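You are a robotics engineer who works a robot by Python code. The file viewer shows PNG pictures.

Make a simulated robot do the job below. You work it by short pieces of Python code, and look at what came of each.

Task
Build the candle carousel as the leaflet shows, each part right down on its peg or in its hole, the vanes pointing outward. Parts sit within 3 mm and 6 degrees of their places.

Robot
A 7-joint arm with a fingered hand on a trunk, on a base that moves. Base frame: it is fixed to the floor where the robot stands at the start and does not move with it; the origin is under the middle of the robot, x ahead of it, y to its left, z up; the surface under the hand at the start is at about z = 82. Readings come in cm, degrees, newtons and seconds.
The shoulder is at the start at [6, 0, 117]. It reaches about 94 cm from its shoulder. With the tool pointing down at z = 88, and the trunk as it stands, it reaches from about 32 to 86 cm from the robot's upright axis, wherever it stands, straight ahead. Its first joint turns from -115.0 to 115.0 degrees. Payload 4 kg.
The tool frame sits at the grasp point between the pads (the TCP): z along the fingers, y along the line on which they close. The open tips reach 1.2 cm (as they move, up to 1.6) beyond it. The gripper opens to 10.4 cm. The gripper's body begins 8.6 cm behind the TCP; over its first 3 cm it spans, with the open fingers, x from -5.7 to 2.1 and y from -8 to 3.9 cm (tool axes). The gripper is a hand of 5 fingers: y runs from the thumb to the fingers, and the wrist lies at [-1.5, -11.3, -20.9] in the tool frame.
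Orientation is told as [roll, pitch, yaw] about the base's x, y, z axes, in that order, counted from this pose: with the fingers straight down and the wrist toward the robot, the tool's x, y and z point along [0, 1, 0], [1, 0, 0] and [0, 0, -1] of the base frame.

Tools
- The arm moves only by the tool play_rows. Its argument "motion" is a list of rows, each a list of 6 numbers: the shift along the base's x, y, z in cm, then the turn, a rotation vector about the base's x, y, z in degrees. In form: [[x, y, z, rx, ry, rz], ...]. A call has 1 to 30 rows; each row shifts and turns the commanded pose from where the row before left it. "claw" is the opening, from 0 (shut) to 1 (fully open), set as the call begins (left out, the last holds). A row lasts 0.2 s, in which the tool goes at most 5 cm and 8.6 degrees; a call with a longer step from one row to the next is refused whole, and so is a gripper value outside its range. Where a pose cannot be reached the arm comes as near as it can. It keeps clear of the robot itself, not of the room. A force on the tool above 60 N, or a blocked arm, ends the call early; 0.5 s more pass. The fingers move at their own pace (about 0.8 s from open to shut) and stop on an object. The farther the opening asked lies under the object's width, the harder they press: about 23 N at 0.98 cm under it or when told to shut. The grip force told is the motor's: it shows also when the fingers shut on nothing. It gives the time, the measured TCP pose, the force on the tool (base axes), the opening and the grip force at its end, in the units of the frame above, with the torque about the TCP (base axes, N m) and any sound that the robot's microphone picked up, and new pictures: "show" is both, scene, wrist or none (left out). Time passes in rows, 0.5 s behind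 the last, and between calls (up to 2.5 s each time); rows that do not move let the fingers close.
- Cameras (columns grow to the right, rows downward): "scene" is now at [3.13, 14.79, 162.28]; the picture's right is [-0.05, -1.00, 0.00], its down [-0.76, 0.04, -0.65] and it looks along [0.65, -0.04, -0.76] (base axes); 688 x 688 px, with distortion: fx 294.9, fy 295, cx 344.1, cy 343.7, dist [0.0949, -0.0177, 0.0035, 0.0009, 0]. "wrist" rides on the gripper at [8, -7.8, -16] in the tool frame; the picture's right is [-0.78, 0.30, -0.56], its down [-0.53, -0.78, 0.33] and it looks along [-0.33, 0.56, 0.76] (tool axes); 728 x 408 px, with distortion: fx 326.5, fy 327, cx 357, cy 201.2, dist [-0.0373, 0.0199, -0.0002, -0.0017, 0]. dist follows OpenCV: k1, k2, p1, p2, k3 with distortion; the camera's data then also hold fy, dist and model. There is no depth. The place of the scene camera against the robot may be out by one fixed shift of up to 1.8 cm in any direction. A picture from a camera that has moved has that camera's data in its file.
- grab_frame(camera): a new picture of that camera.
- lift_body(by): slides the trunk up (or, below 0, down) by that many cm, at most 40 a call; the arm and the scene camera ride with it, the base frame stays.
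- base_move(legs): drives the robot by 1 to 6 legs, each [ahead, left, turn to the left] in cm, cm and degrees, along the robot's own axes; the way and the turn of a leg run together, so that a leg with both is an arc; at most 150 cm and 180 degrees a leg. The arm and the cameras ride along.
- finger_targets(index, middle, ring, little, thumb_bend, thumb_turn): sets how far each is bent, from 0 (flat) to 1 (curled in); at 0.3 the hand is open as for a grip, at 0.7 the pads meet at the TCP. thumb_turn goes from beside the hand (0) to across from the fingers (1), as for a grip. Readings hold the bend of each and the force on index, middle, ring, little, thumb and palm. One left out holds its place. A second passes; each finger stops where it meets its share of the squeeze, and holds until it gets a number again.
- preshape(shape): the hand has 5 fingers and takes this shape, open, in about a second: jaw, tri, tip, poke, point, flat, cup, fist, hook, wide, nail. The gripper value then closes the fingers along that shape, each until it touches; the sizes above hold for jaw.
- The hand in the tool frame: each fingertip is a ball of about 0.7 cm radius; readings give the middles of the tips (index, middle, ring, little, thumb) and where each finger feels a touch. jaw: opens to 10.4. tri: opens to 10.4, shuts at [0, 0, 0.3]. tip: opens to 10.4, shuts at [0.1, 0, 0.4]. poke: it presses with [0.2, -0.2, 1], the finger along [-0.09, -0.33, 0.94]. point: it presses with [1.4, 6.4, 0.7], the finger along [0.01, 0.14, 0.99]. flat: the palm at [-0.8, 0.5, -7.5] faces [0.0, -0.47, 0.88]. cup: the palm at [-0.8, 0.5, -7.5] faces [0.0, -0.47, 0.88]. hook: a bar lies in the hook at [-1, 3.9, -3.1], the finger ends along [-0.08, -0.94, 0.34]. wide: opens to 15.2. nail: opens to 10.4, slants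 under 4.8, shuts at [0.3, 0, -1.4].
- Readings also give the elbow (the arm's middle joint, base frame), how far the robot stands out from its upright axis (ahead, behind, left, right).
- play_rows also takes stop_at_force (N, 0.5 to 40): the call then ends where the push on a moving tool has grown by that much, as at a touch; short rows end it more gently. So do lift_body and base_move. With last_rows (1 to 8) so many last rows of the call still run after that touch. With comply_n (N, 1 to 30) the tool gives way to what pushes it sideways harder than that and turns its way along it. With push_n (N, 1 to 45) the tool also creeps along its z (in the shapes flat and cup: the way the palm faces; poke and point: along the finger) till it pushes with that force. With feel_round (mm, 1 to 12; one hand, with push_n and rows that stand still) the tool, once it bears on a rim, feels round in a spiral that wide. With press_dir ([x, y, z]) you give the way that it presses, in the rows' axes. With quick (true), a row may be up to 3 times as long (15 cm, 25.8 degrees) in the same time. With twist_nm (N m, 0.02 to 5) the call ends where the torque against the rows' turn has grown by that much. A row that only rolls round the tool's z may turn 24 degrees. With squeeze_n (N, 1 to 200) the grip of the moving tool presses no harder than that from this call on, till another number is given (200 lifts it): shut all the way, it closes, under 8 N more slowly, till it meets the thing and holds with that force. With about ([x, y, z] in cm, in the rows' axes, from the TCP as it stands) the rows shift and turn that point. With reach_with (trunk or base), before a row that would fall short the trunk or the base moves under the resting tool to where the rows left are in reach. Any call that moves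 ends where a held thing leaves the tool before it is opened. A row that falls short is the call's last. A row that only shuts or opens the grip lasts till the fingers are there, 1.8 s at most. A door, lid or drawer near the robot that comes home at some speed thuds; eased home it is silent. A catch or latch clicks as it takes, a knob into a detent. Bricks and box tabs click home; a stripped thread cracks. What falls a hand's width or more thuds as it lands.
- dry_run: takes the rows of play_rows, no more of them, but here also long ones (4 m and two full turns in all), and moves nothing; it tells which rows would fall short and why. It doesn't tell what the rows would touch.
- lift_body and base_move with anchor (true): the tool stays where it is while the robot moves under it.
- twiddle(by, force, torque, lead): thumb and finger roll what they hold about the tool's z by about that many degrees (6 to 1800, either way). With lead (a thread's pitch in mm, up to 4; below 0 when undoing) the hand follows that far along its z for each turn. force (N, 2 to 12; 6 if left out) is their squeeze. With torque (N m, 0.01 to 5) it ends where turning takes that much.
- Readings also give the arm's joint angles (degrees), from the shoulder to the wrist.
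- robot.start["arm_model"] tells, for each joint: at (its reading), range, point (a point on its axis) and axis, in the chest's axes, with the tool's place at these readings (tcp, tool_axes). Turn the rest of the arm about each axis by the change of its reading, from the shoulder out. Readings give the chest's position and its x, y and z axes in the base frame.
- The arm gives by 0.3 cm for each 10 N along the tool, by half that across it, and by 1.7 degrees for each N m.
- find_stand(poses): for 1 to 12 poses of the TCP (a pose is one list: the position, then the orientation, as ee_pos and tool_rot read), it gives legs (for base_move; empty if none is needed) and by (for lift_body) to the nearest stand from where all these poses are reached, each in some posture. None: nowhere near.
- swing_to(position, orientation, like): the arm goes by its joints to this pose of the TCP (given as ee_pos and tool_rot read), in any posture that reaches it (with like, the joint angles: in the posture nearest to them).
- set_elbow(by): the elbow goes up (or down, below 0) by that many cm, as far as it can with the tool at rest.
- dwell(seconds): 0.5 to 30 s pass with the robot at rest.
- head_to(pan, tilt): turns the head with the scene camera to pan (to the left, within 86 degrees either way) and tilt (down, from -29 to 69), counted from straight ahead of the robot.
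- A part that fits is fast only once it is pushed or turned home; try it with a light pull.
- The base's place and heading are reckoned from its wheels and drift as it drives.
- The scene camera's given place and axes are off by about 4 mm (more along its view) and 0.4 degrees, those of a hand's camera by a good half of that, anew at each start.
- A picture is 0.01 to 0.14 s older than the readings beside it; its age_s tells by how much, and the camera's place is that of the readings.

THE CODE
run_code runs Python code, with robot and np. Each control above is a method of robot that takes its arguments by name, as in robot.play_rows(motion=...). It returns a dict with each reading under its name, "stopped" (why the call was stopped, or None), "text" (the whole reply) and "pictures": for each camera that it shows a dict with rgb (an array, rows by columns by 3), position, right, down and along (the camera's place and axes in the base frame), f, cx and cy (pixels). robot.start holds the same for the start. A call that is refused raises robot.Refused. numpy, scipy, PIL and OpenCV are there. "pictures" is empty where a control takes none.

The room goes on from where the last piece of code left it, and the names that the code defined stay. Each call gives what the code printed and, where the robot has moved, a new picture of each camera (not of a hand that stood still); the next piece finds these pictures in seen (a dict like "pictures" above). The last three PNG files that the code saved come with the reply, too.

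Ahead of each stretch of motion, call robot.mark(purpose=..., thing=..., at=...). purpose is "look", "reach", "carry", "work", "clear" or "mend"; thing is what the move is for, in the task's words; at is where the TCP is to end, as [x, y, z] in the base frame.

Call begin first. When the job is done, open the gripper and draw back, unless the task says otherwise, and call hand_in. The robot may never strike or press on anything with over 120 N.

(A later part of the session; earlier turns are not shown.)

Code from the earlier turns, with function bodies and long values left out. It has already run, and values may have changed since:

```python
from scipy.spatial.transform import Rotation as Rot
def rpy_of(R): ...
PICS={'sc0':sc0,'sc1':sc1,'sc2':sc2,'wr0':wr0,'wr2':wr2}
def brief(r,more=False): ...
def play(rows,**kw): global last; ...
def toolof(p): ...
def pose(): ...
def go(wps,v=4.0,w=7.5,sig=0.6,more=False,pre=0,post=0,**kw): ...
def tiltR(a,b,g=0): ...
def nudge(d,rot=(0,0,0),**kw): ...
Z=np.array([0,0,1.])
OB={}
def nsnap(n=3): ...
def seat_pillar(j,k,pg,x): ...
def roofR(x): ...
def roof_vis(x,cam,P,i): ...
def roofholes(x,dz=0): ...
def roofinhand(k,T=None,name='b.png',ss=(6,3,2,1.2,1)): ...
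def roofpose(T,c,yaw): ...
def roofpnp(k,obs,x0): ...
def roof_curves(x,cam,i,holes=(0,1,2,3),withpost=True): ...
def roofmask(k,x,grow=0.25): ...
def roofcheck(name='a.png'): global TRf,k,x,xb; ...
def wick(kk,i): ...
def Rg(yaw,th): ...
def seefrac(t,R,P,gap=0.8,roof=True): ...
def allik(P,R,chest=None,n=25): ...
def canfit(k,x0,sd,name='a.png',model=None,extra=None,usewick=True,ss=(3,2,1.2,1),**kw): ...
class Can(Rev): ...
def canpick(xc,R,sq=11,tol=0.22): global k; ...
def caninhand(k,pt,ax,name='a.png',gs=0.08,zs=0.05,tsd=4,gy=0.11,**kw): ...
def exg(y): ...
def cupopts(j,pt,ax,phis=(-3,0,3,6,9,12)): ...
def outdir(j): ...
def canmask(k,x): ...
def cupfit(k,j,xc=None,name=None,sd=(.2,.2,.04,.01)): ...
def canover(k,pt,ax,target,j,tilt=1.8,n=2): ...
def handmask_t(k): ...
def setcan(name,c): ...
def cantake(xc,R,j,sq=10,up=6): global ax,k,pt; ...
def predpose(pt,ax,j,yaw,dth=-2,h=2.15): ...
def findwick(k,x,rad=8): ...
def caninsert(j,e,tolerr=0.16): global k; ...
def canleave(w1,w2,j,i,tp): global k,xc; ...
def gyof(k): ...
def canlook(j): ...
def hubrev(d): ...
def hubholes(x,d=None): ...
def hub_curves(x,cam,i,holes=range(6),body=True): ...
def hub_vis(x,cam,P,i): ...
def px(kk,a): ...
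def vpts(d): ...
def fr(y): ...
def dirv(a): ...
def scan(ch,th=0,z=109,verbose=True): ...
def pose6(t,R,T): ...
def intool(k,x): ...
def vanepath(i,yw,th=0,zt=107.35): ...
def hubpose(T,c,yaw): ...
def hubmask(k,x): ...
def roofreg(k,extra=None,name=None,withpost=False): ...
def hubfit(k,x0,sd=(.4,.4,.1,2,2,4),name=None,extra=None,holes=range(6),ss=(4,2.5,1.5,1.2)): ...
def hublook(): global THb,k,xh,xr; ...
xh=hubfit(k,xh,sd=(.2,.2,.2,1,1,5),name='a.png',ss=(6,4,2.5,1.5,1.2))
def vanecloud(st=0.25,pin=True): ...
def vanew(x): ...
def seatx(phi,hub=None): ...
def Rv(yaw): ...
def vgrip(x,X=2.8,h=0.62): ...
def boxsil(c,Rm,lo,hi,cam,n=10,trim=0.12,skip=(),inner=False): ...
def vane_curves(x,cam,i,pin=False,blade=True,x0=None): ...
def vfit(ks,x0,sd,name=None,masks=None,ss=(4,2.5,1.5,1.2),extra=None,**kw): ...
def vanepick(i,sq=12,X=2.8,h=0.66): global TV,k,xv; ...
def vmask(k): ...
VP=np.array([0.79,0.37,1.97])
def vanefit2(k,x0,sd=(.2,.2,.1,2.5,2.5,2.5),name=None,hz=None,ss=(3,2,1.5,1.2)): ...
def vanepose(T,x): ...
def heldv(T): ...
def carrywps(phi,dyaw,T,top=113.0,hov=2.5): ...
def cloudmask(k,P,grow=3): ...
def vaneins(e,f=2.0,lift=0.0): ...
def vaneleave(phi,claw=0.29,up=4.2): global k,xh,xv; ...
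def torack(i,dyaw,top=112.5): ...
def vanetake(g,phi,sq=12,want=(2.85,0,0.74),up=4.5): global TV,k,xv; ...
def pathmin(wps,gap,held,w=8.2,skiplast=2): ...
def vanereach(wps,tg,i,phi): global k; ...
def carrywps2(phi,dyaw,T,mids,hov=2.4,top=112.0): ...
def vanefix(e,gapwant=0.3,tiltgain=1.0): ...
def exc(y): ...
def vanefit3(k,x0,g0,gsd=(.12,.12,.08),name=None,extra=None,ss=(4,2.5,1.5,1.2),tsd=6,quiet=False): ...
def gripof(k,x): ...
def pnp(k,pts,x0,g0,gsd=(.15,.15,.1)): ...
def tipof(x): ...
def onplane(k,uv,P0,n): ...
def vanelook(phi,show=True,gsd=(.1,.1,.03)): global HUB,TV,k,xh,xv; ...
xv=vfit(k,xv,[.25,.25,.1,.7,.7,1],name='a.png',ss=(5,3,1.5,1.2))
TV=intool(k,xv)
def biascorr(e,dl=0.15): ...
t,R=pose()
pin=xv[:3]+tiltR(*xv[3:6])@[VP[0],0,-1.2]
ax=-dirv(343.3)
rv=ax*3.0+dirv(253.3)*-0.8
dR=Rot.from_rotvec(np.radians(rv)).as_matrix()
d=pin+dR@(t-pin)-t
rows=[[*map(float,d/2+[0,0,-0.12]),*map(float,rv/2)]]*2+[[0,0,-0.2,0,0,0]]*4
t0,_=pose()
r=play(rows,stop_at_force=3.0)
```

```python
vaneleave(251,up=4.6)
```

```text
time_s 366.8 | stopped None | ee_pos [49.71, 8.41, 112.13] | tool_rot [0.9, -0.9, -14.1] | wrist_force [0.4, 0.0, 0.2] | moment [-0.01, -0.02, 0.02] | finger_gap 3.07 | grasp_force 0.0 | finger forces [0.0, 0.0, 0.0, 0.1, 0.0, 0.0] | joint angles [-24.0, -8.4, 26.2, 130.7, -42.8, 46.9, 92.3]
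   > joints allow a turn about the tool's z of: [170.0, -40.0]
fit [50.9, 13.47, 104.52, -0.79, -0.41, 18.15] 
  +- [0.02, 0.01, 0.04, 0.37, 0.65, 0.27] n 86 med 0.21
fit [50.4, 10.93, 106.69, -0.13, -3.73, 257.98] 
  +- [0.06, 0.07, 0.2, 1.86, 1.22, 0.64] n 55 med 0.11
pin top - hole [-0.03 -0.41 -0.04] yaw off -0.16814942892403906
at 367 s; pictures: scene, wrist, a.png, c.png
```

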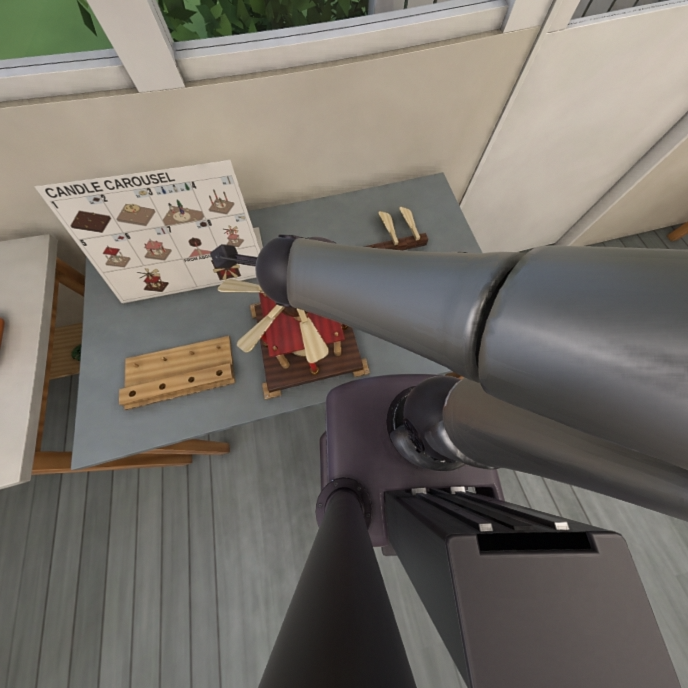

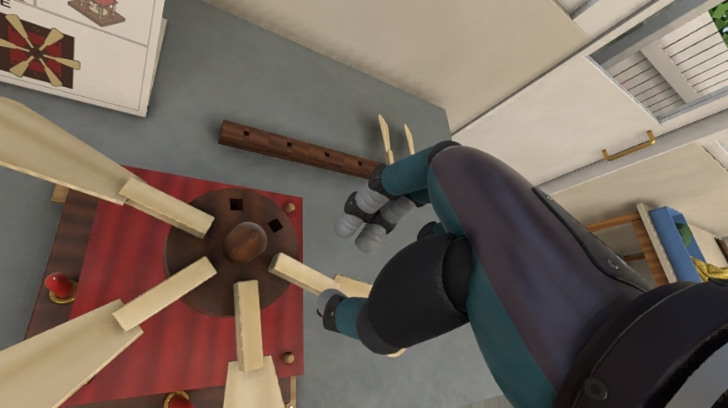

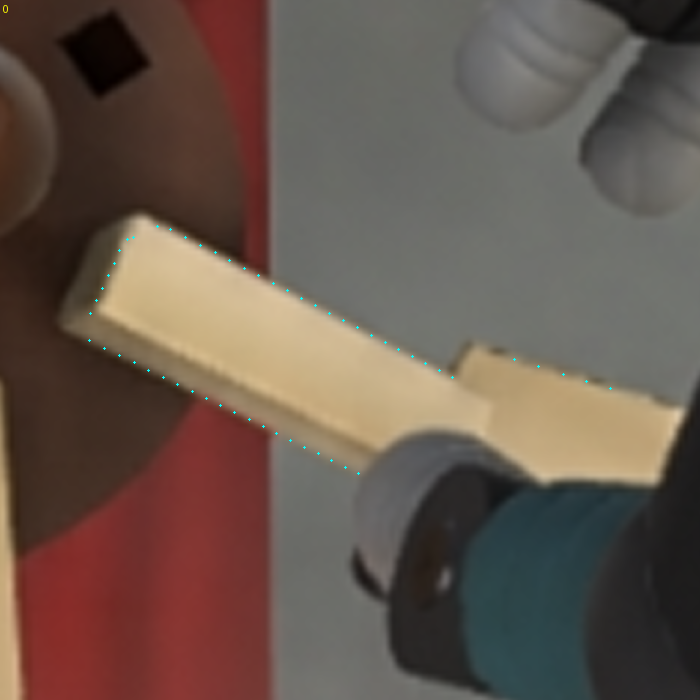

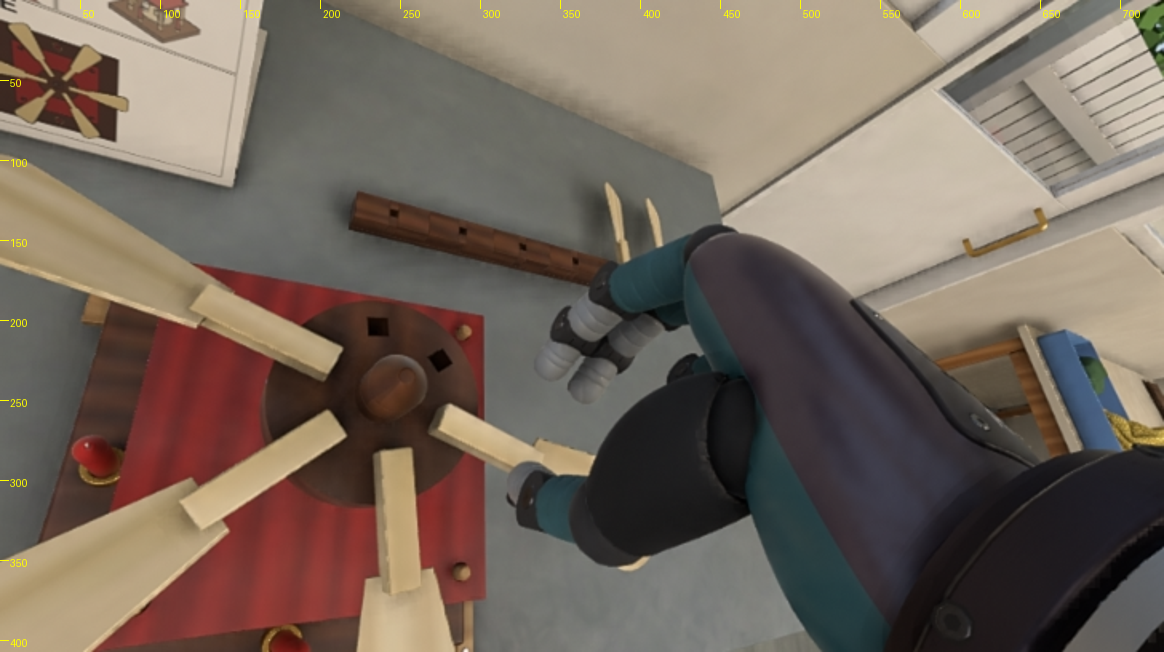

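```python
wps,tg=torack(4,115,top=113.5)
for w in wps: print(w[0],rpy_of(w[1]))
m,ok=pathmin(wps,3.0,None,skiplast=1);print(m,ok)
if ok and m>1.8:
    robot.mark(purpose="reach",thing="vane",at=tg.round(1).tolist())
    r=go(wps,w=8.2)
    if not r['stopped']:
        k=nsnap(3);g=vanepick(4,X=2.87,h=0.6)
```

```text
[ 62.4   -0.25 113.5 ] [ 0.79 -0.99 32.04]
[ 74.58  -8.69 104.  ] [ 5.   -2.19 72.04]
[ 82.8  -14.39  93.88] [  5.    -2.19 100.79]
[ 82.8  -14.39  88.68] [  5.    -2.19 100.79]
rows 19 {'hub': (4.17, 0), 's191': (3.96, 0), 's251': (3.23, 1), 'v4': (2.38, 17), 'rack': (3.16, 17), 'v5': (4.05, 17)} every row is in reach
2.38 True
time_s 371.8 | stopped None | ee_pos [82.53, -14.33, 88.88] | tool_rot [5.3, -2.0, 100.8] | wrist_force [1.3, 0.6, -0.3] | moment [0.02, 0.02, -0.05] | finger_gap 3.07 | grasp_force 0.0 | finger forces [0.0, 0.0, 0.0, 0.1, 0.0, 0.0] | joint angles [7.0, 82.1, -23.9, 32.0, 55.8, 94.5, -123.9]
   > joints allow a turn about the tool's z of: [240.0, -10.0]
   true [ 82.58 -14.44  88.74] [  5.28  -1.99 100.7 ]
fit [79.94, -15.08, 84.75, 0.52, 1.64, 10.71] 
  +- [0.01, 0.03, 0.07, 0.59, 0.29, 0.17] n 67 med 0.10
time_s 373.2 | stopped None | ee_pos [82.86, -14.4, 86.03] | tool_rot [4.8, -2.4, 100.7] | wrist_force [0.2, -0.3, 0.0] | moment [-0.01, 0.02, 0.03] | finger_gap 3.07 | grasp_force 0.0 | finger forces [0.0, 0.1, 0.0, 0.0, 0.0, 0.0] | joint angles [8.1, 86.2, -22.9, 28.1, 55.9, 93.4, -124.0]
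   > joints allow a turn about the tool's z of: [230.0, -10.0]
   true [ 82.96 -14.45  85.99] [  4.9   -2.4  100.79]
fit [80.03, -14.92, 84.74, 0.91, 1.47, 10.53] 
  +- [0.01, 0.04, 0.08, 0.58, 0.31, 0.18] n 73 med 0.10
grip point in vane [ 2.91 -0.04  0.96] force [0.2, -0.3, 0.0] [0.0, 0.1, 0.0, 0.0, 0.0, 0.0]
at 373 s; pictures: scene, wrist, a.png
```

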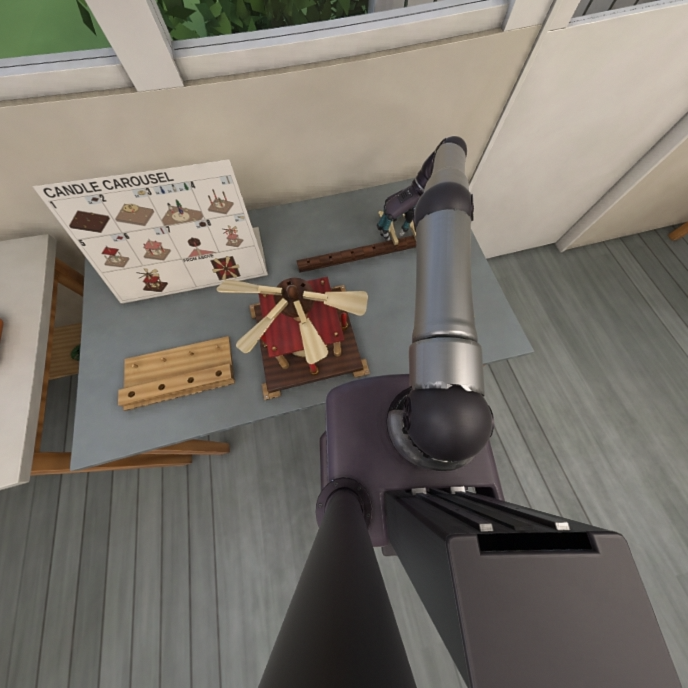

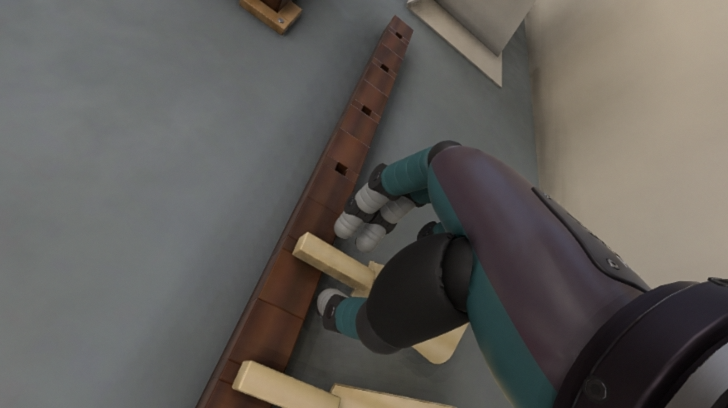

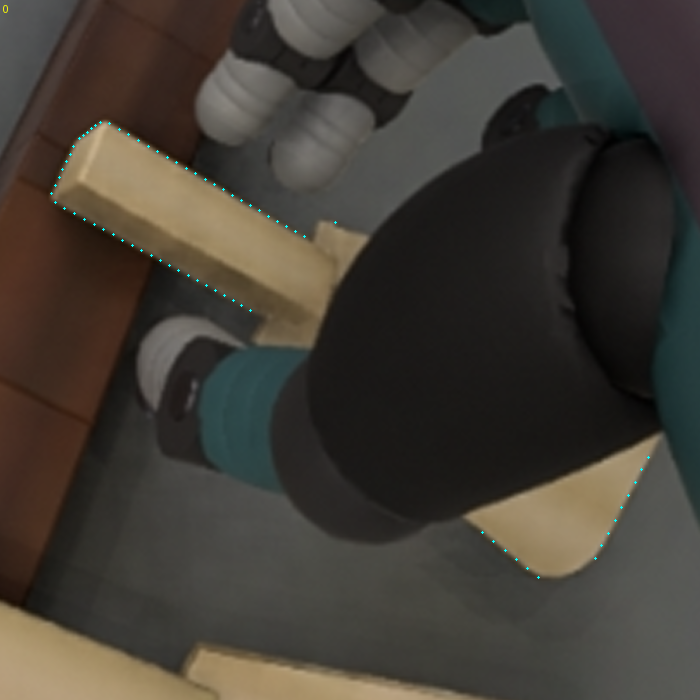

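```python
vanetake(g,311,want=(2.9,0.02,0.64))
OB.pop('v4');G0=gripof(k,xv);print(TV[0],G0,rpy_of(pose()[1]))
```

```text
nudge asked [-0.03  0.07 -0.32] moved [-0.11 -0.   -0.32] [  4.77  -2.31 100.79] [0.0, 0.9, 0.2]
grip point in vane [ 2.81 -0.03  0.64]
time_s 375.4 | stopped None | ee_pos [82.83, -14.44, 85.7] | tool_rot [4.8, -2.4, 100.7] | wrist_force [0.5, 0.3, 1.0] | moment [0.0, -0.03, 0.01] | finger_gap 1.01 | grasp_force 12.0 | finger forces [4.5, 4.9, 0.0, 0.1, 7.4, 0.0] | joint angles [8.1, 86.5, -22.8, 28.1, 55.8, 93.2, -124.1]
tips [[0.74, 1.03, 0.42], [-0.76, 0.92, 0.25], [-2.5, -0.68, -5.68], [-3.65, -0.82, -6.38], [0.01, -1.33, 0.36]]
   > mean force: [-0.01, 0.81, 1.3]
   > touch: [[0.72, 0.57, 0.52], [-0.75, 0.4, 0.37], -, -, [-0.03, -0.87, 0.31]]
   > joints allow a turn about the tool's z of: [230.0, -10.0]
   true [ 82.85 -14.39  85.67] [  4.78  -2.35 100.79]
time_s 376.9 | stopped None | ee_pos [82.77, -14.5, 90.28] | tool_rot [4.8, -2.3, 100.7] | wrist_force [0.3, -0.2, 0.4] | moment [-0.02, 0.01, -0.01] | finger_gap 0.71 | grasp_force 11.8 | finger forces [4.8, 5.9, 0.0, 0.1, 10.8, 0.0] | joint angles [7.5, 80.6, -22.5, 32.4, 54.7, 94.9, -123.8]
tips [[0.87, 0.89, 0.37], [-0.95, 0.86, 0.46], [-2.52, -0.48, -6.65], [-3.65, -0.46, -7.05], [0.01, -1.33, 0.36]]
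   > touch: [[0.89, 0.46, 0.37], [-0.8, 0.39, 0.38], -, -, [-0.04, -0.78, 0.3]]
   > joints allow a turn about the tool's z of: [240.0, -10.0]
   true [ 82.69 -14.5   90.17] [  4.69  -2.4  100.79]
fit [79.78, -15.15, 89.27, 1.88, 0.65, 9.85] 
  +- [0.02, 0.06, 0.11, 1.45, 0.46, 0.24] n 43 med 0.19
fit [79.77, -15.17, 89.3, 3.39, 0.95, 9.83] 
  +- [0.01, 0.04, 0.07, 0.49, 0.29, 0.18] n 75 med 0.19
grip point in vane [2.95 0.21 0.52]
[ 2.91 -0.15  1.11] [2.95 0.21 0.52] [  4.69  -2.4  100.79]
at 377 s; pictures: scene, wrist, a.png
```

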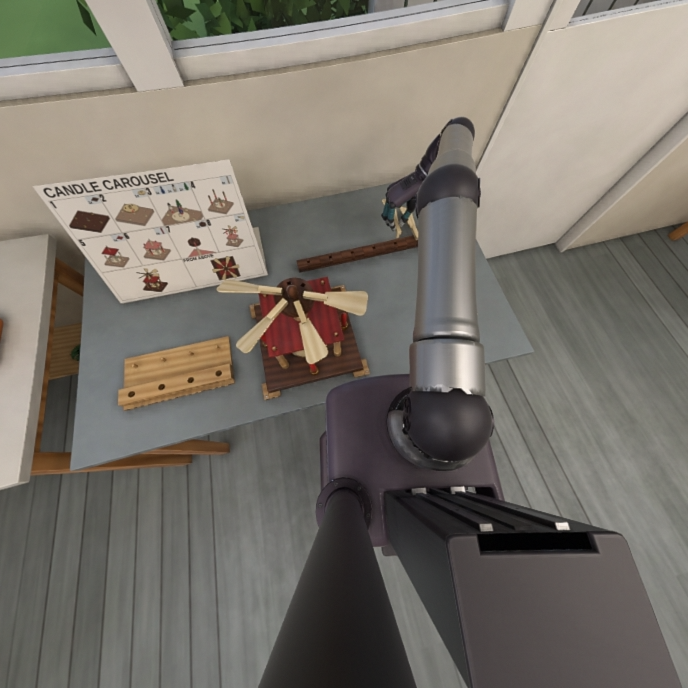

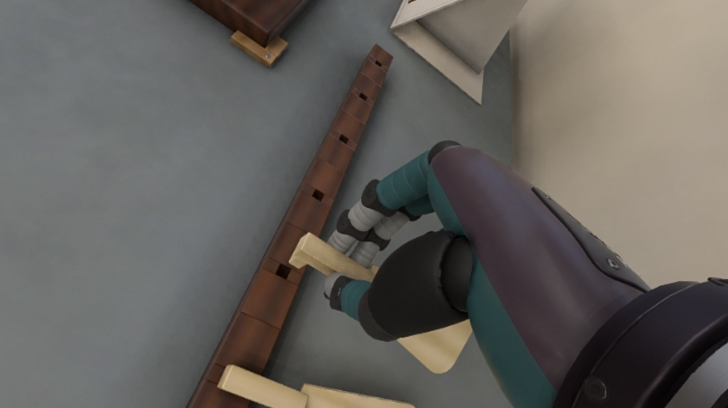

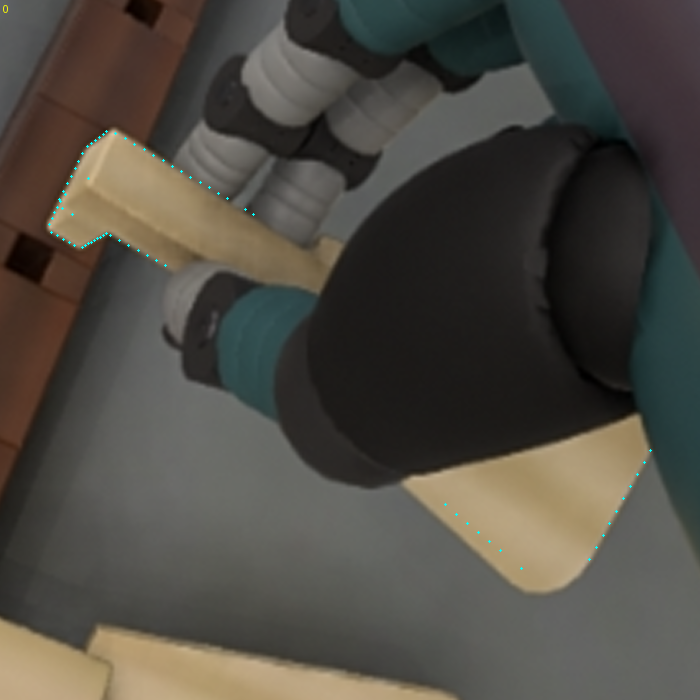

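```python
wps,tg,Rp=carrywps2(311,-53,TV,[((76,-8.5,101),.3),((64,2.0,111),.7)],top=112.3,hov=2.4)
for w in wps: print(w[0],rpy_of(w[1]))
m,ok=pathmin(wps,0.7,heldv(TV),skiplast=3);print(m,ok)
if ok and m>1.0:
    r=go(wps,w=8.2,more=True)
    e,dy=vanelook(311);print(biascorr(e,0.2))
```

```text
[ 76.   -8.5 101. ] [ 4.69 -2.4  84.89]
[ 64.   2. 111.] [ 4.4  1.1 65. ]
[ 54.88  10.12 112.3 ] [ 4.4  1.1 49.1]
[ 54.88  10.12 109.95] [ 4.4  1.1 49.1]
rows 16 {'v5': (2.49, 0), 'rack': (2.55, 0), 's251': (2.12, 12), 'hub': (1.77, 12), 'post': (3.01, 12), 's71': (4.15, 12), 's191': (4.13, 12)} every row is in reach
1.77 True
time_s 381.2 | stopped None | ee_pos [55.01, 10.16, 109.91] | tool_rot [4.7, 1.2, 48.8] | wrist_force [-0.5, 0.2, 0.5] | moment [-0.03, 0.01, 0.0] | finger_gap 0.88 | grasp_force 12.1 | finger forces [4.1, 7.0, 0.0, 0.0, 11.0, 0.0] | joint angles [-47.8, 2.3, -28.6, 125.4, 46.1, 29.9, -63.6]
tips [[0.99, 0.96, 0.34], [-0.87, 0.82, 0.27], [-2.52, -0.48, -6.65], [-3.65, -0.46, -7.05], [0.01, -1.33, 0.36]]
   > touch: [[0.91, 0.55, 0.35], [-0.92, 0.45, 0.32], -, -, [0.05, -0.84, 0.27]]
   > joints allow a turn about the tool's z of: [10.0, -200.0]
   true [ 55.07  10.14 110.06] [ 4.6   1.14 48.76]
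fit [52.83, 12.08, 109.26, 1.73, 0.68, -45.22] 
  +- [0.02, 0.01, 0.04, 0.31, 0.32, 0.12] n 92 med 0.19
grip point in vane [2.9  0.22 0.53]
fit [50.84, 13.49, 104.72, 1.2, -0.94, 19.39] 
  +- [0.02, 0.02, 0.04, 0.43, 0.65, 0.32] n 70 med 0.21
fit [50.85, 13.49, 104.7, 1.48, -1.3, 19.57] 
  +- [0.02, 0.02, 0.04, 0.43, 0.62, 0.32] n 70 med 0.19
ERR [-0.27 -0.09 -0.4 ] radial/tang -0.109 -0.265 yaw 4.8 tilt hub-vane [-0.25 -1.98]
[-0.19 -0.07 -0.4 ]
at 381 s; pictures: scene, wrist, b.png, a.png
```

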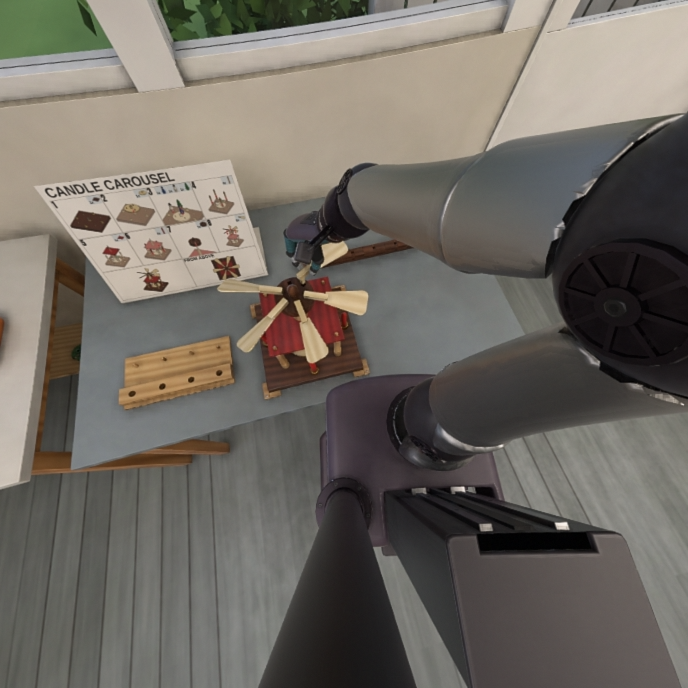

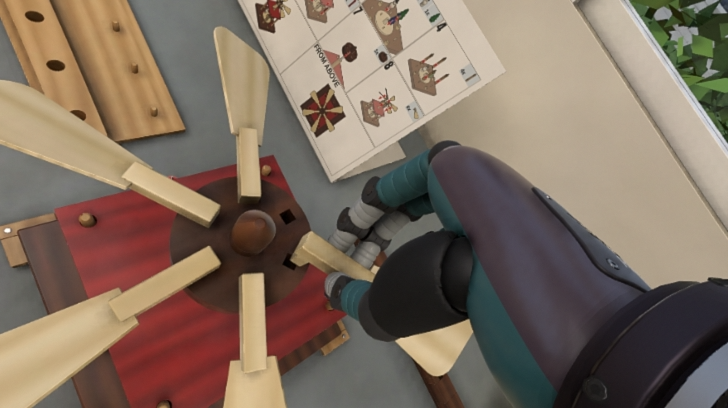

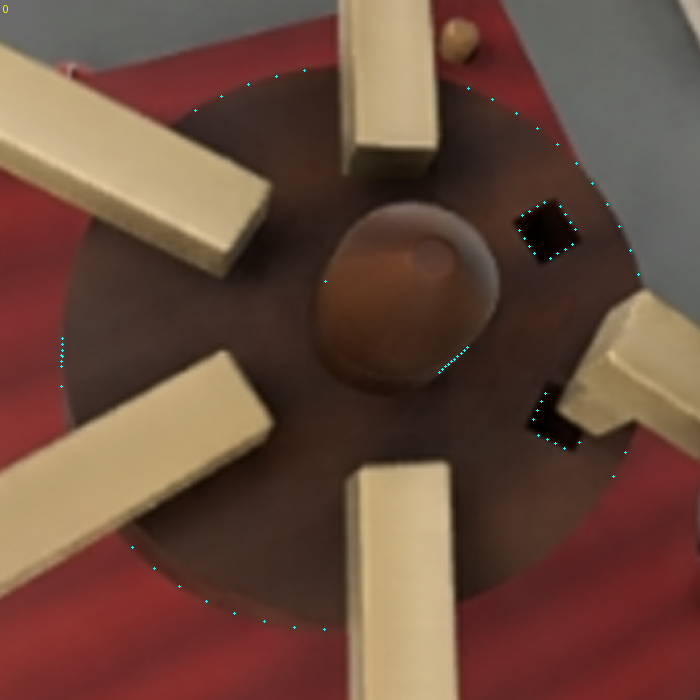

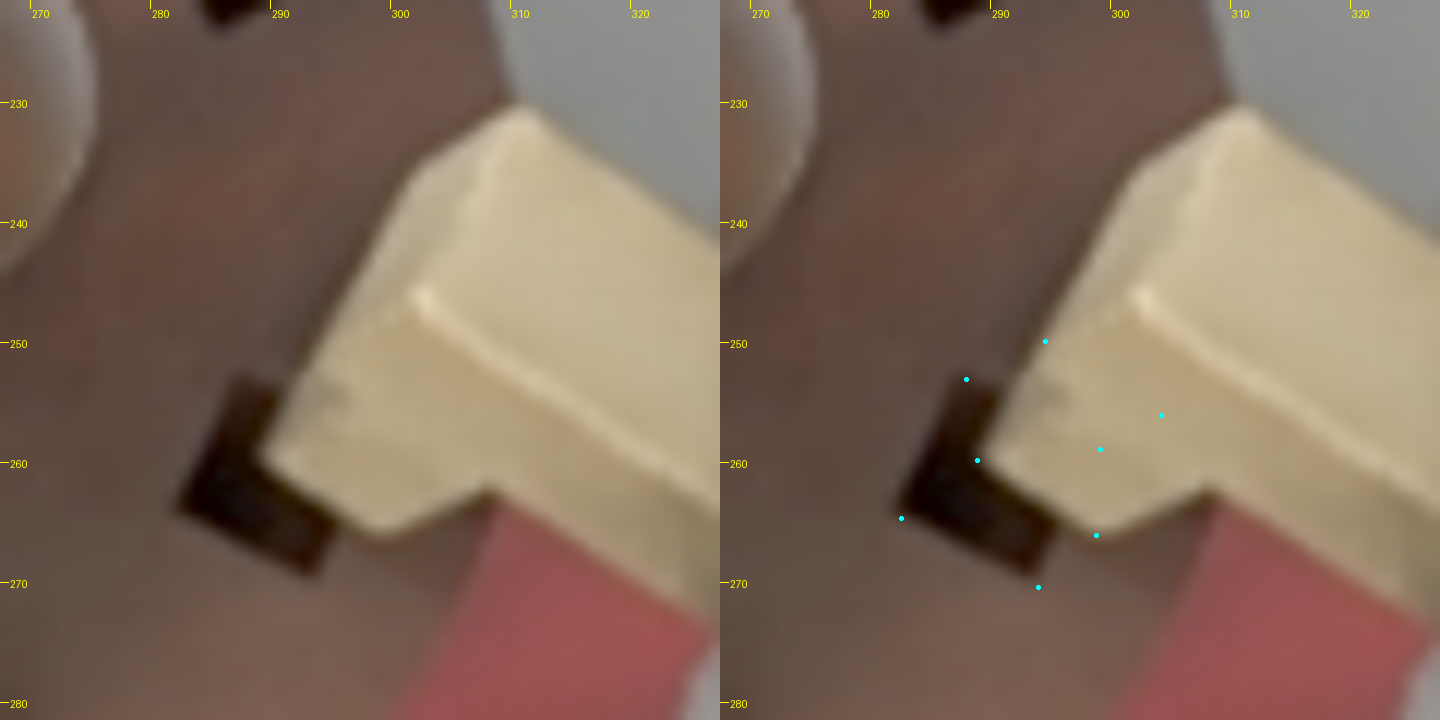

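```python
def vanefix(e,gapwant=0.3,tiltgain=1.0,yaw=0.0):
    t,R=toolof(PICS[k]);tip=xv[:3]+tiltR(xv[3],xv[4],xv[5])@[VP[0],0,-VP[2]]
    rv=np.r_[(xh[3:5]-xv[3:5])*tiltgain,yaw];dR=Rot.from_rotvec(np.radians(rv)).as_matrix()
    d=(tip+e+Z*gapwant)+dR@(t-tip)-t;nudge(d,rv)
vanefix(biascorr(e,0.2),0.03,0.6,yaw=4.8)
e,dy=vanelook(311);print(biascorr(e,0.2))
```

```text
nudge asked [-0.13  0.09 -0.33] moved [-0.08 -0.05 -0.49] [ 3.64  0.77 53.68] [-0.4, -0.4, -0.2]
fit [52.6, 11.82, 108.72, 1.47, -0.2, -40.28] 
  +- [0.02, 0.01, 0.04, 0.34, 0.31, 0.12] n 92 med 0.19
grip point in vane [2.9  0.22 0.53]
fit [50.86, 13.35, 104.62, 0.87, -1.16, 19.44] 
  +- [0.02, 0.02, 0.04, 0.52, 0.7, 0.35] n 60 med 0.16
fit [50.85, 13.36, 104.65, 1.61, -1.98, 19.43] 
  +- [0.02, 0.02, 0.03, 0.53, 0.72, 0.32] n 61 med 0.11
ERR [-0.16 -0.01  0.09] radial/tang -0.091 -0.127 yaw -0.3 tilt hub-vane [ 0.14 -1.78]
[-0.07  0.02  0.09]
at 382 s; pictures: scene, wrist, b.png, a.png
```

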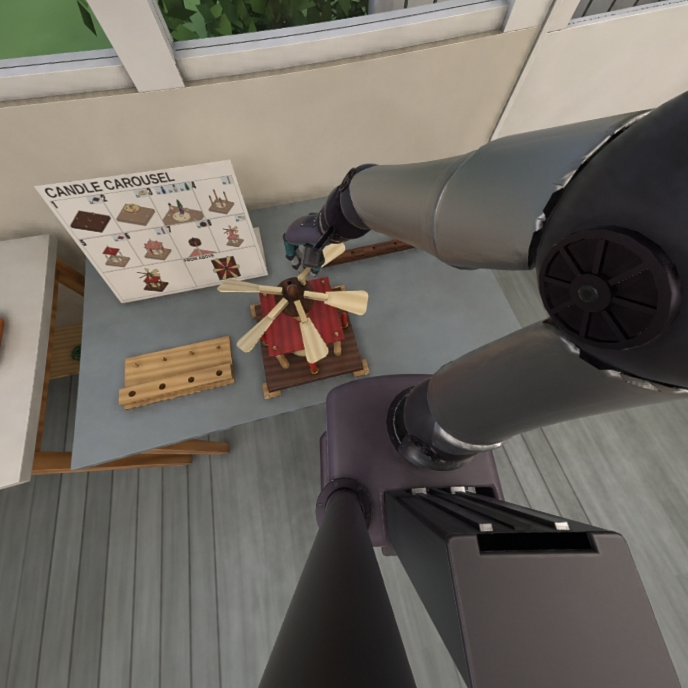

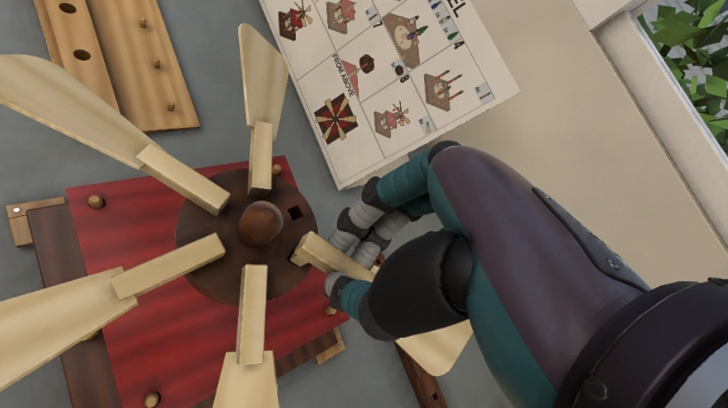

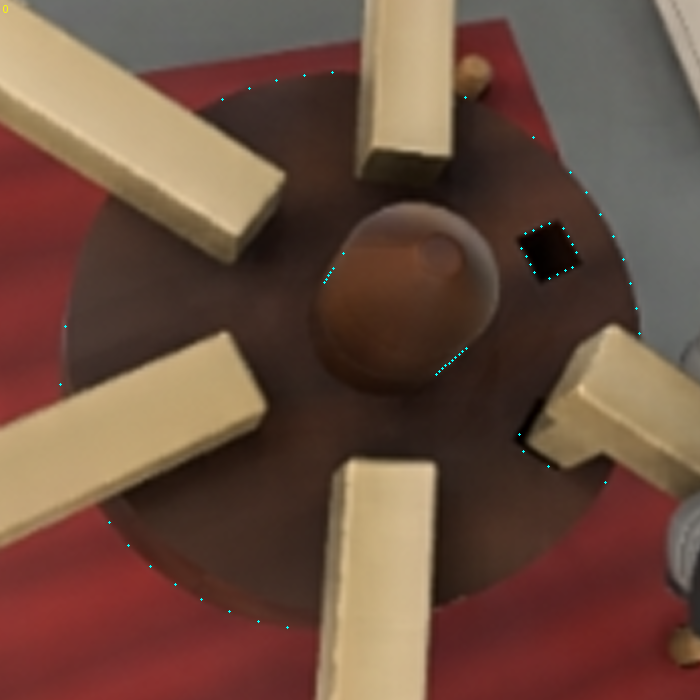

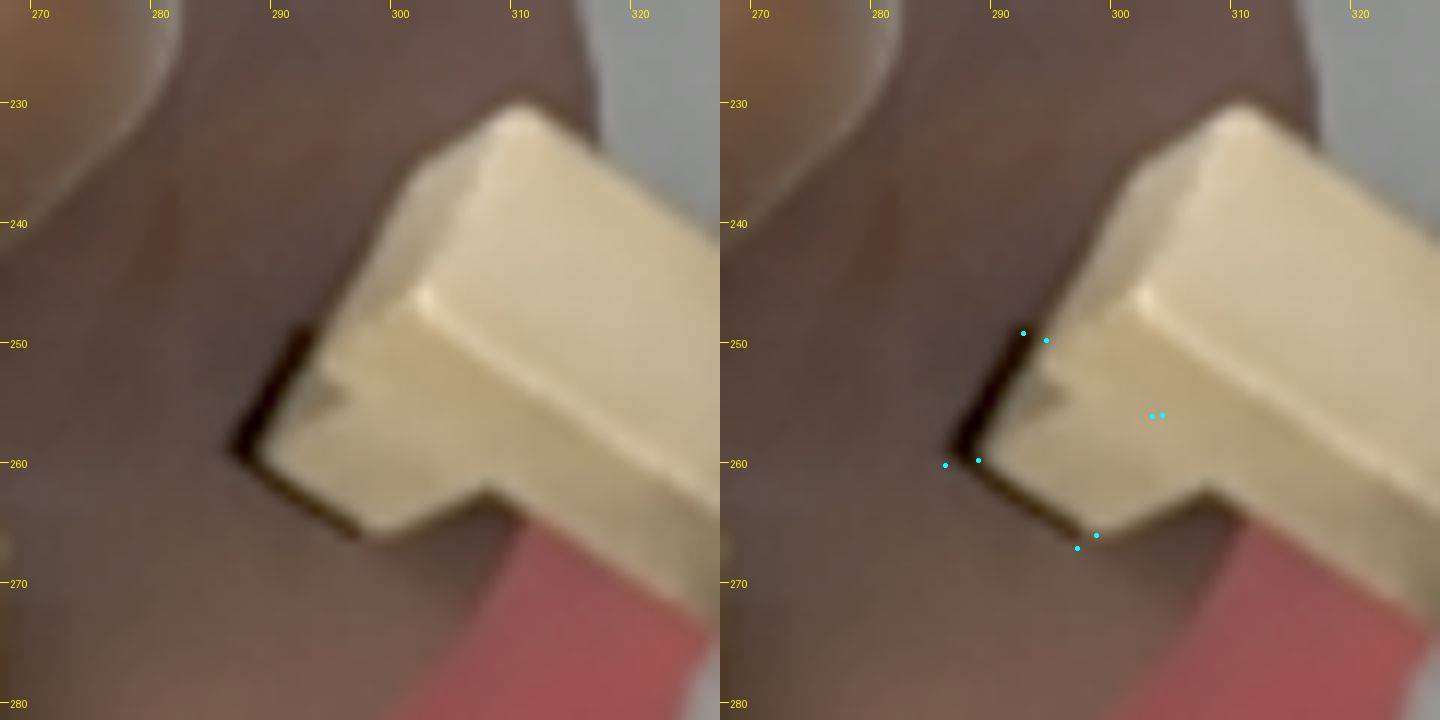

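```python
nudge([-0.045,0.06,0])
e,dy=vanelook(311);print(biascorr(e,0.2))
```

```text
nudge asked [-0.04  0.06  0.  ] moved [ 0.04  0.2  -0.2 ] [ 3.79  0.59 53.68] [0.2, -0.3, -0.3]
fit [52.7, 12.03, 108.43, -0.28, -1.23, -41.48] 
  +- [0.02, 0.01, 0.04, 0.34, 0.32, 0.12] n 87 med 0.20
grip point in vane [2.88 0.23 0.52]
fit [50.91, 13.46, 104.5, 1.14, -1.12, 19.32] 
  +- [0.02, 0.02, 0.03, 0.48, 0.64, 0.34] n 61 med 0.17
fit [50.91, 13.47, 104.51, 1.97, -2.54, 19.38] 
  +- [0.02, 0.02, 0.04, 0.58, 0.74, 0.34] n 64 med 0.15
ERR [-0.24 -0.06  0.24] radial/tang -0.109 -0.224 yaw 0.9 tilt hub-vane [ 2.26 -1.32]
[-0.16 -0.03  0.24]
at 383 s; pictures: scene, wrist, b.png, a.png
```

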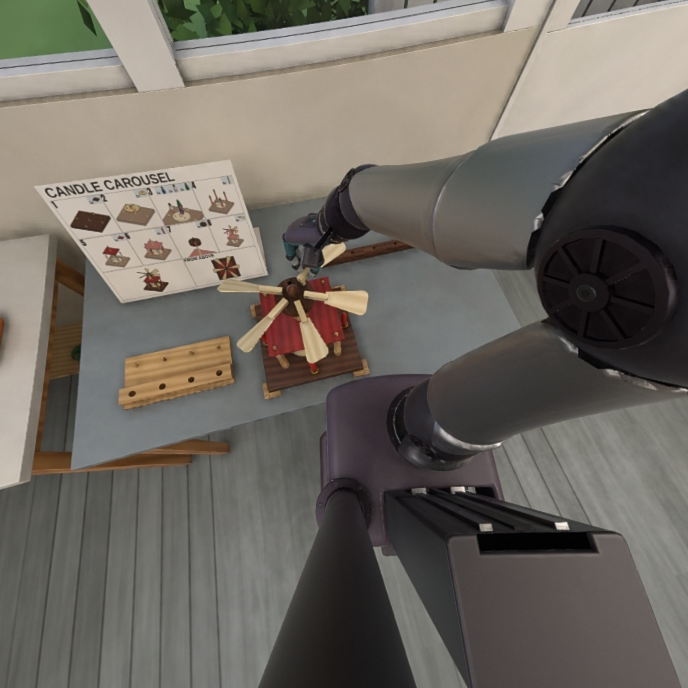

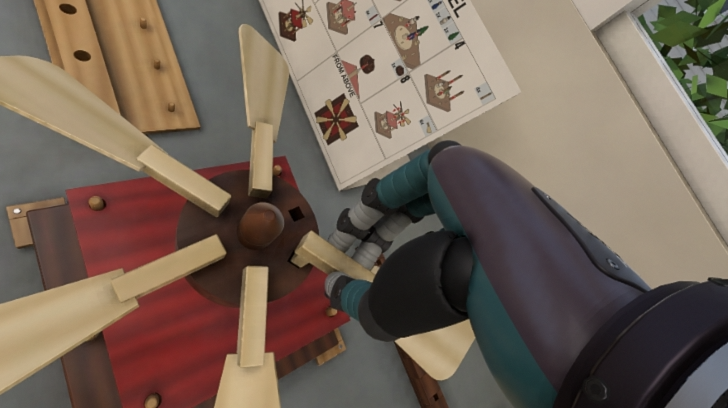

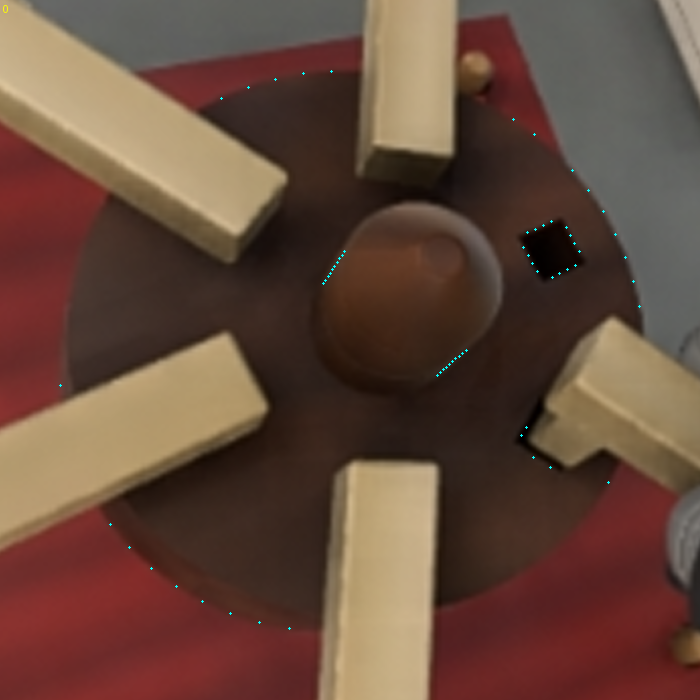

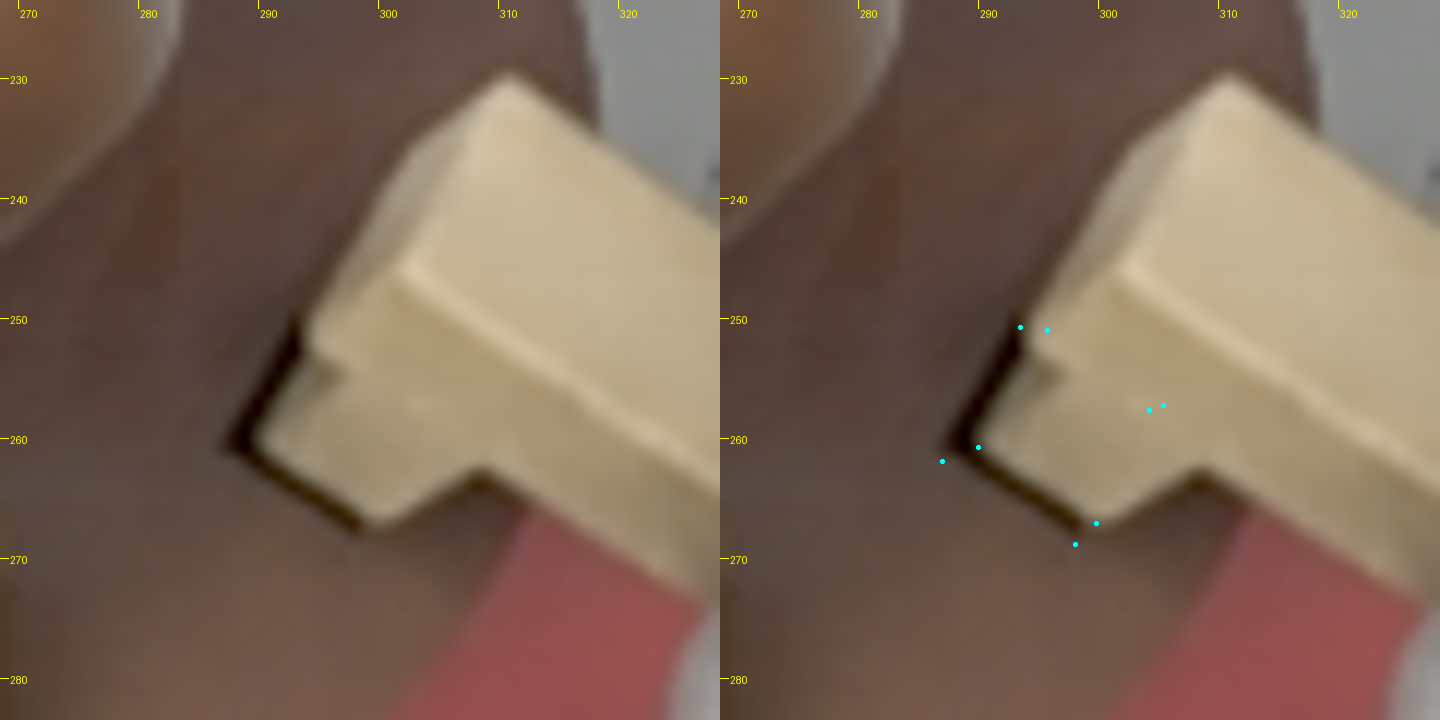

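```python
d=-0.07*dirv(319.4)-0.04*dirv(49.4)
r=play([[0,0,0.18,0,0,0],[float(d[0]),float(d[1]),0.03,0,0,0]]);brief(r,True)
e,dy=vanelook(311);print(biascorr(e,0.15))
```

```text
time_s 383.3 | stopped None | ee_pos [54.71, 10.29, 109.76] | tool_rot [3.8, 0.7, 53.6] | wrist_force [0.4, 0.1, -0.4] | moment [0.0, 0.01, 0.02] | finger_gap 0.8 | grasp_force 12.2 | finger forces [3.9, 7.2, 0.0, 0.0, 11.2, 0.1] | joint angles [-46.9, 3.1, -28.2, 125.3, 49.5, 32.0, -71.6]
tips [[1.05, 0.98, 0.33], [-1.01, 0.79, 0.36], [-2.52, -0.48, -6.65], [-3.65, -0.46, -7.05], [0.01, -1.33, 0.36]]
   > touch: [[0.91, 0.53, 0.41], [-0.94, 0.44, 0.28], -, -, [-0.1, -0.75, 0.28]]
   > joints allow a turn about the tool's z of: [10.0, -190.0]
fit [52.5, 11.93, 108.84, -0.45, -1.02, -40.9] 
  +- [0.02, 0.01, 0.04, 0.35, 0.32, 0.12] n 89 med 0.21
grip point in vane [2.87 0.22 0.52]
fit [50.85, 13.35, 104.68, 1.32, -1.05, 19.3] 
  +- [0.02, 0.02, 0.03, 0.5, 0.71, 0.33] n 61 med 0.15
fit [50.85, 13.36, 104.68, 1.6, -1.44, 19.37] 
  +- [0.02, 0.02, 0.03, 0.49, 0.7, 0.33] n 61 med 0.15
ERR [-0.05 -0.06 -0.04] radial/tang 0.013 -0.081 yaw 0.3 tilt hub-vane [ 2.06 -0.42]
[ 0.01 -0.04 -0.04]
at 383 s; pictures: scene, wrist, b.png, a.png
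```

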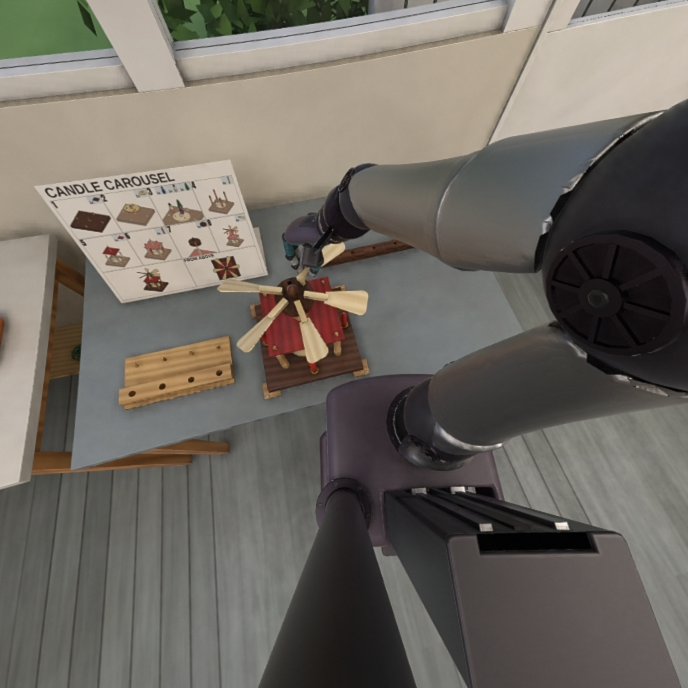

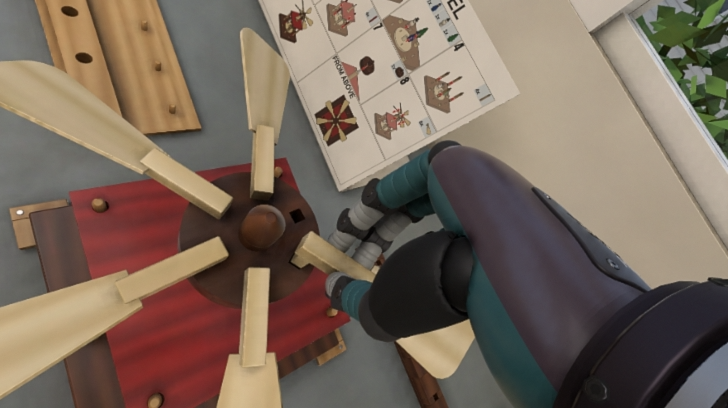

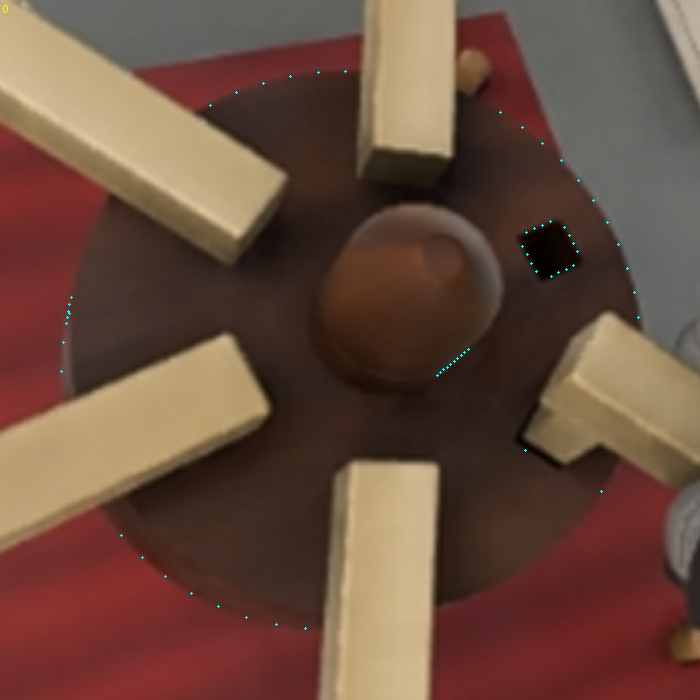

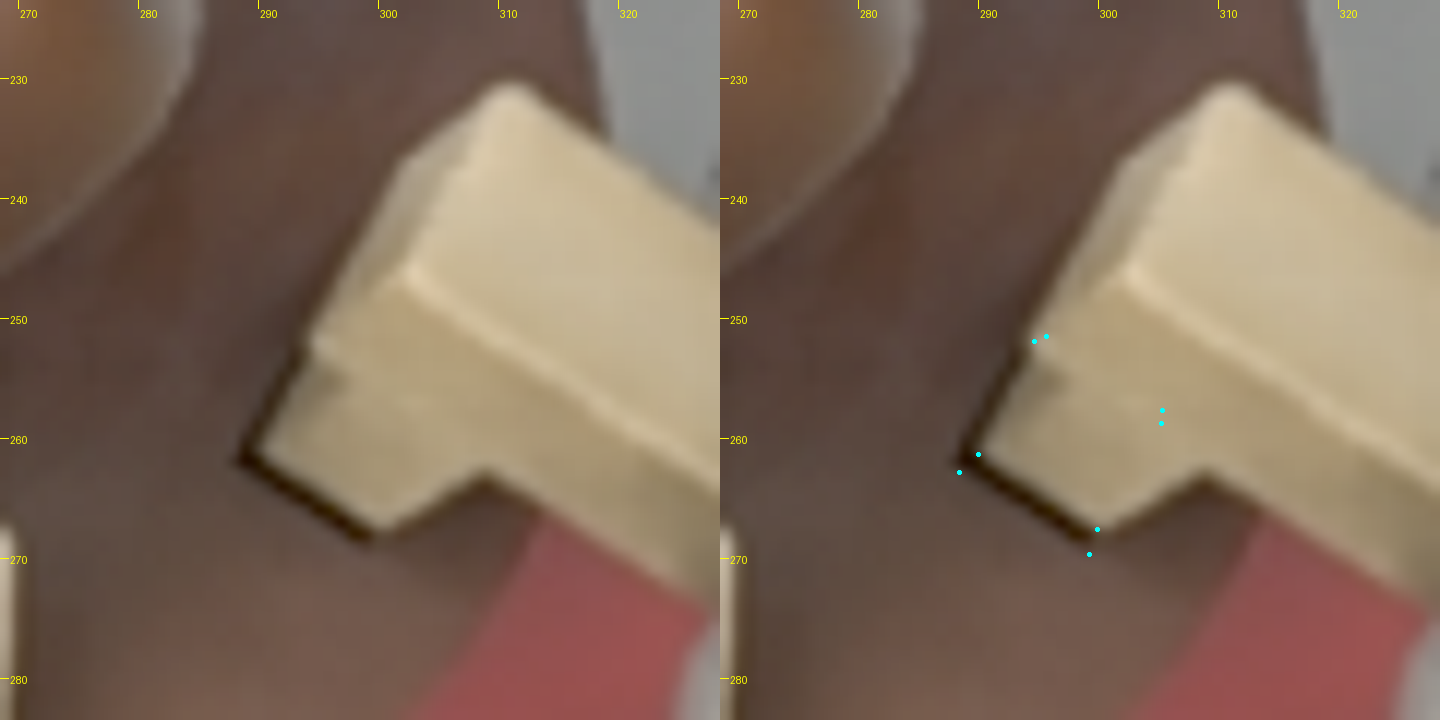

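```python
left=vaneins(np.array([0.0,0.0,-0.04]),f=2.5)
e,dy=vanelook(311)
```

```text
time_s 386.4 | stopped stopped in row 11: the force on the tool changed by as much as was asked; the commanded pose now lies on the row's line, as far along as the tool got | ee_pos [54.73, 10.34, 107.76] | tool_rot [3.8, 0.7, 53.6] | wrist_force [0.4, 0.4, 0.6] | moment [0.03, 0.0, 0.0] | finger_gap 0.81 | grasp_force 11.6 | finger forces [5.2, 7.1, 0.1, 0.0, 11.3, 0.1] | joint angles [-45.5, 5.9, -27.2, 126.9, 56.8, 30.3, -79.2]
tips [[1.05, 0.98, 0.33], [-1.01, 0.79, 0.36], [-2.52, -0.48, -6.65], [-3.65, -0.46, -7.05], [-0.02, -1.32, 0.16]]
   > touch: [[0.9, 0.6, 0.48], [-0.94, 0.39, 0.31], -, -, [-0.05, -0.69, 0.26]]
   > joints allow a turn about the tool's z of: [10.0, -200.0]
   > stopped in row 11: the force on the tool changed by as much as was asked; the commanded pose now lies on the row's line, as far along as the tool got
moved [-0.06  0.04 -2.1 ] left -0.09
fit [52.49, 12.0, 106.73, 2.41, -3.6, -41.0] 
  +- [0.02, 0.01, 0.04, 0.42, 0.42, 0.12] n 86 med 0.21
grip point in vane [2.84 0.21 0.52]
fit [50.75, 13.4, 104.6, 1.99, 0.28, 19.38] 
  +- [0.02, 0.02, 0.03, 0.48, 0.69, 0.31] n 60 med 0.12
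fit [50.74, 13.41, 104.6, 2.64, -0.37, 19.24] 
  +- [0.01, 0.02, 0.03, 0.45, 0.61, 0.31] n 66 med 0.14
ERR [-0.21 -0.21  1.9 ] radial/tang 0.022 -0.301 yaw 0.2 tilt hub-vane [0.23 3.23]
at 386 s; pictures: scene, wrist, b.png, a.png
```

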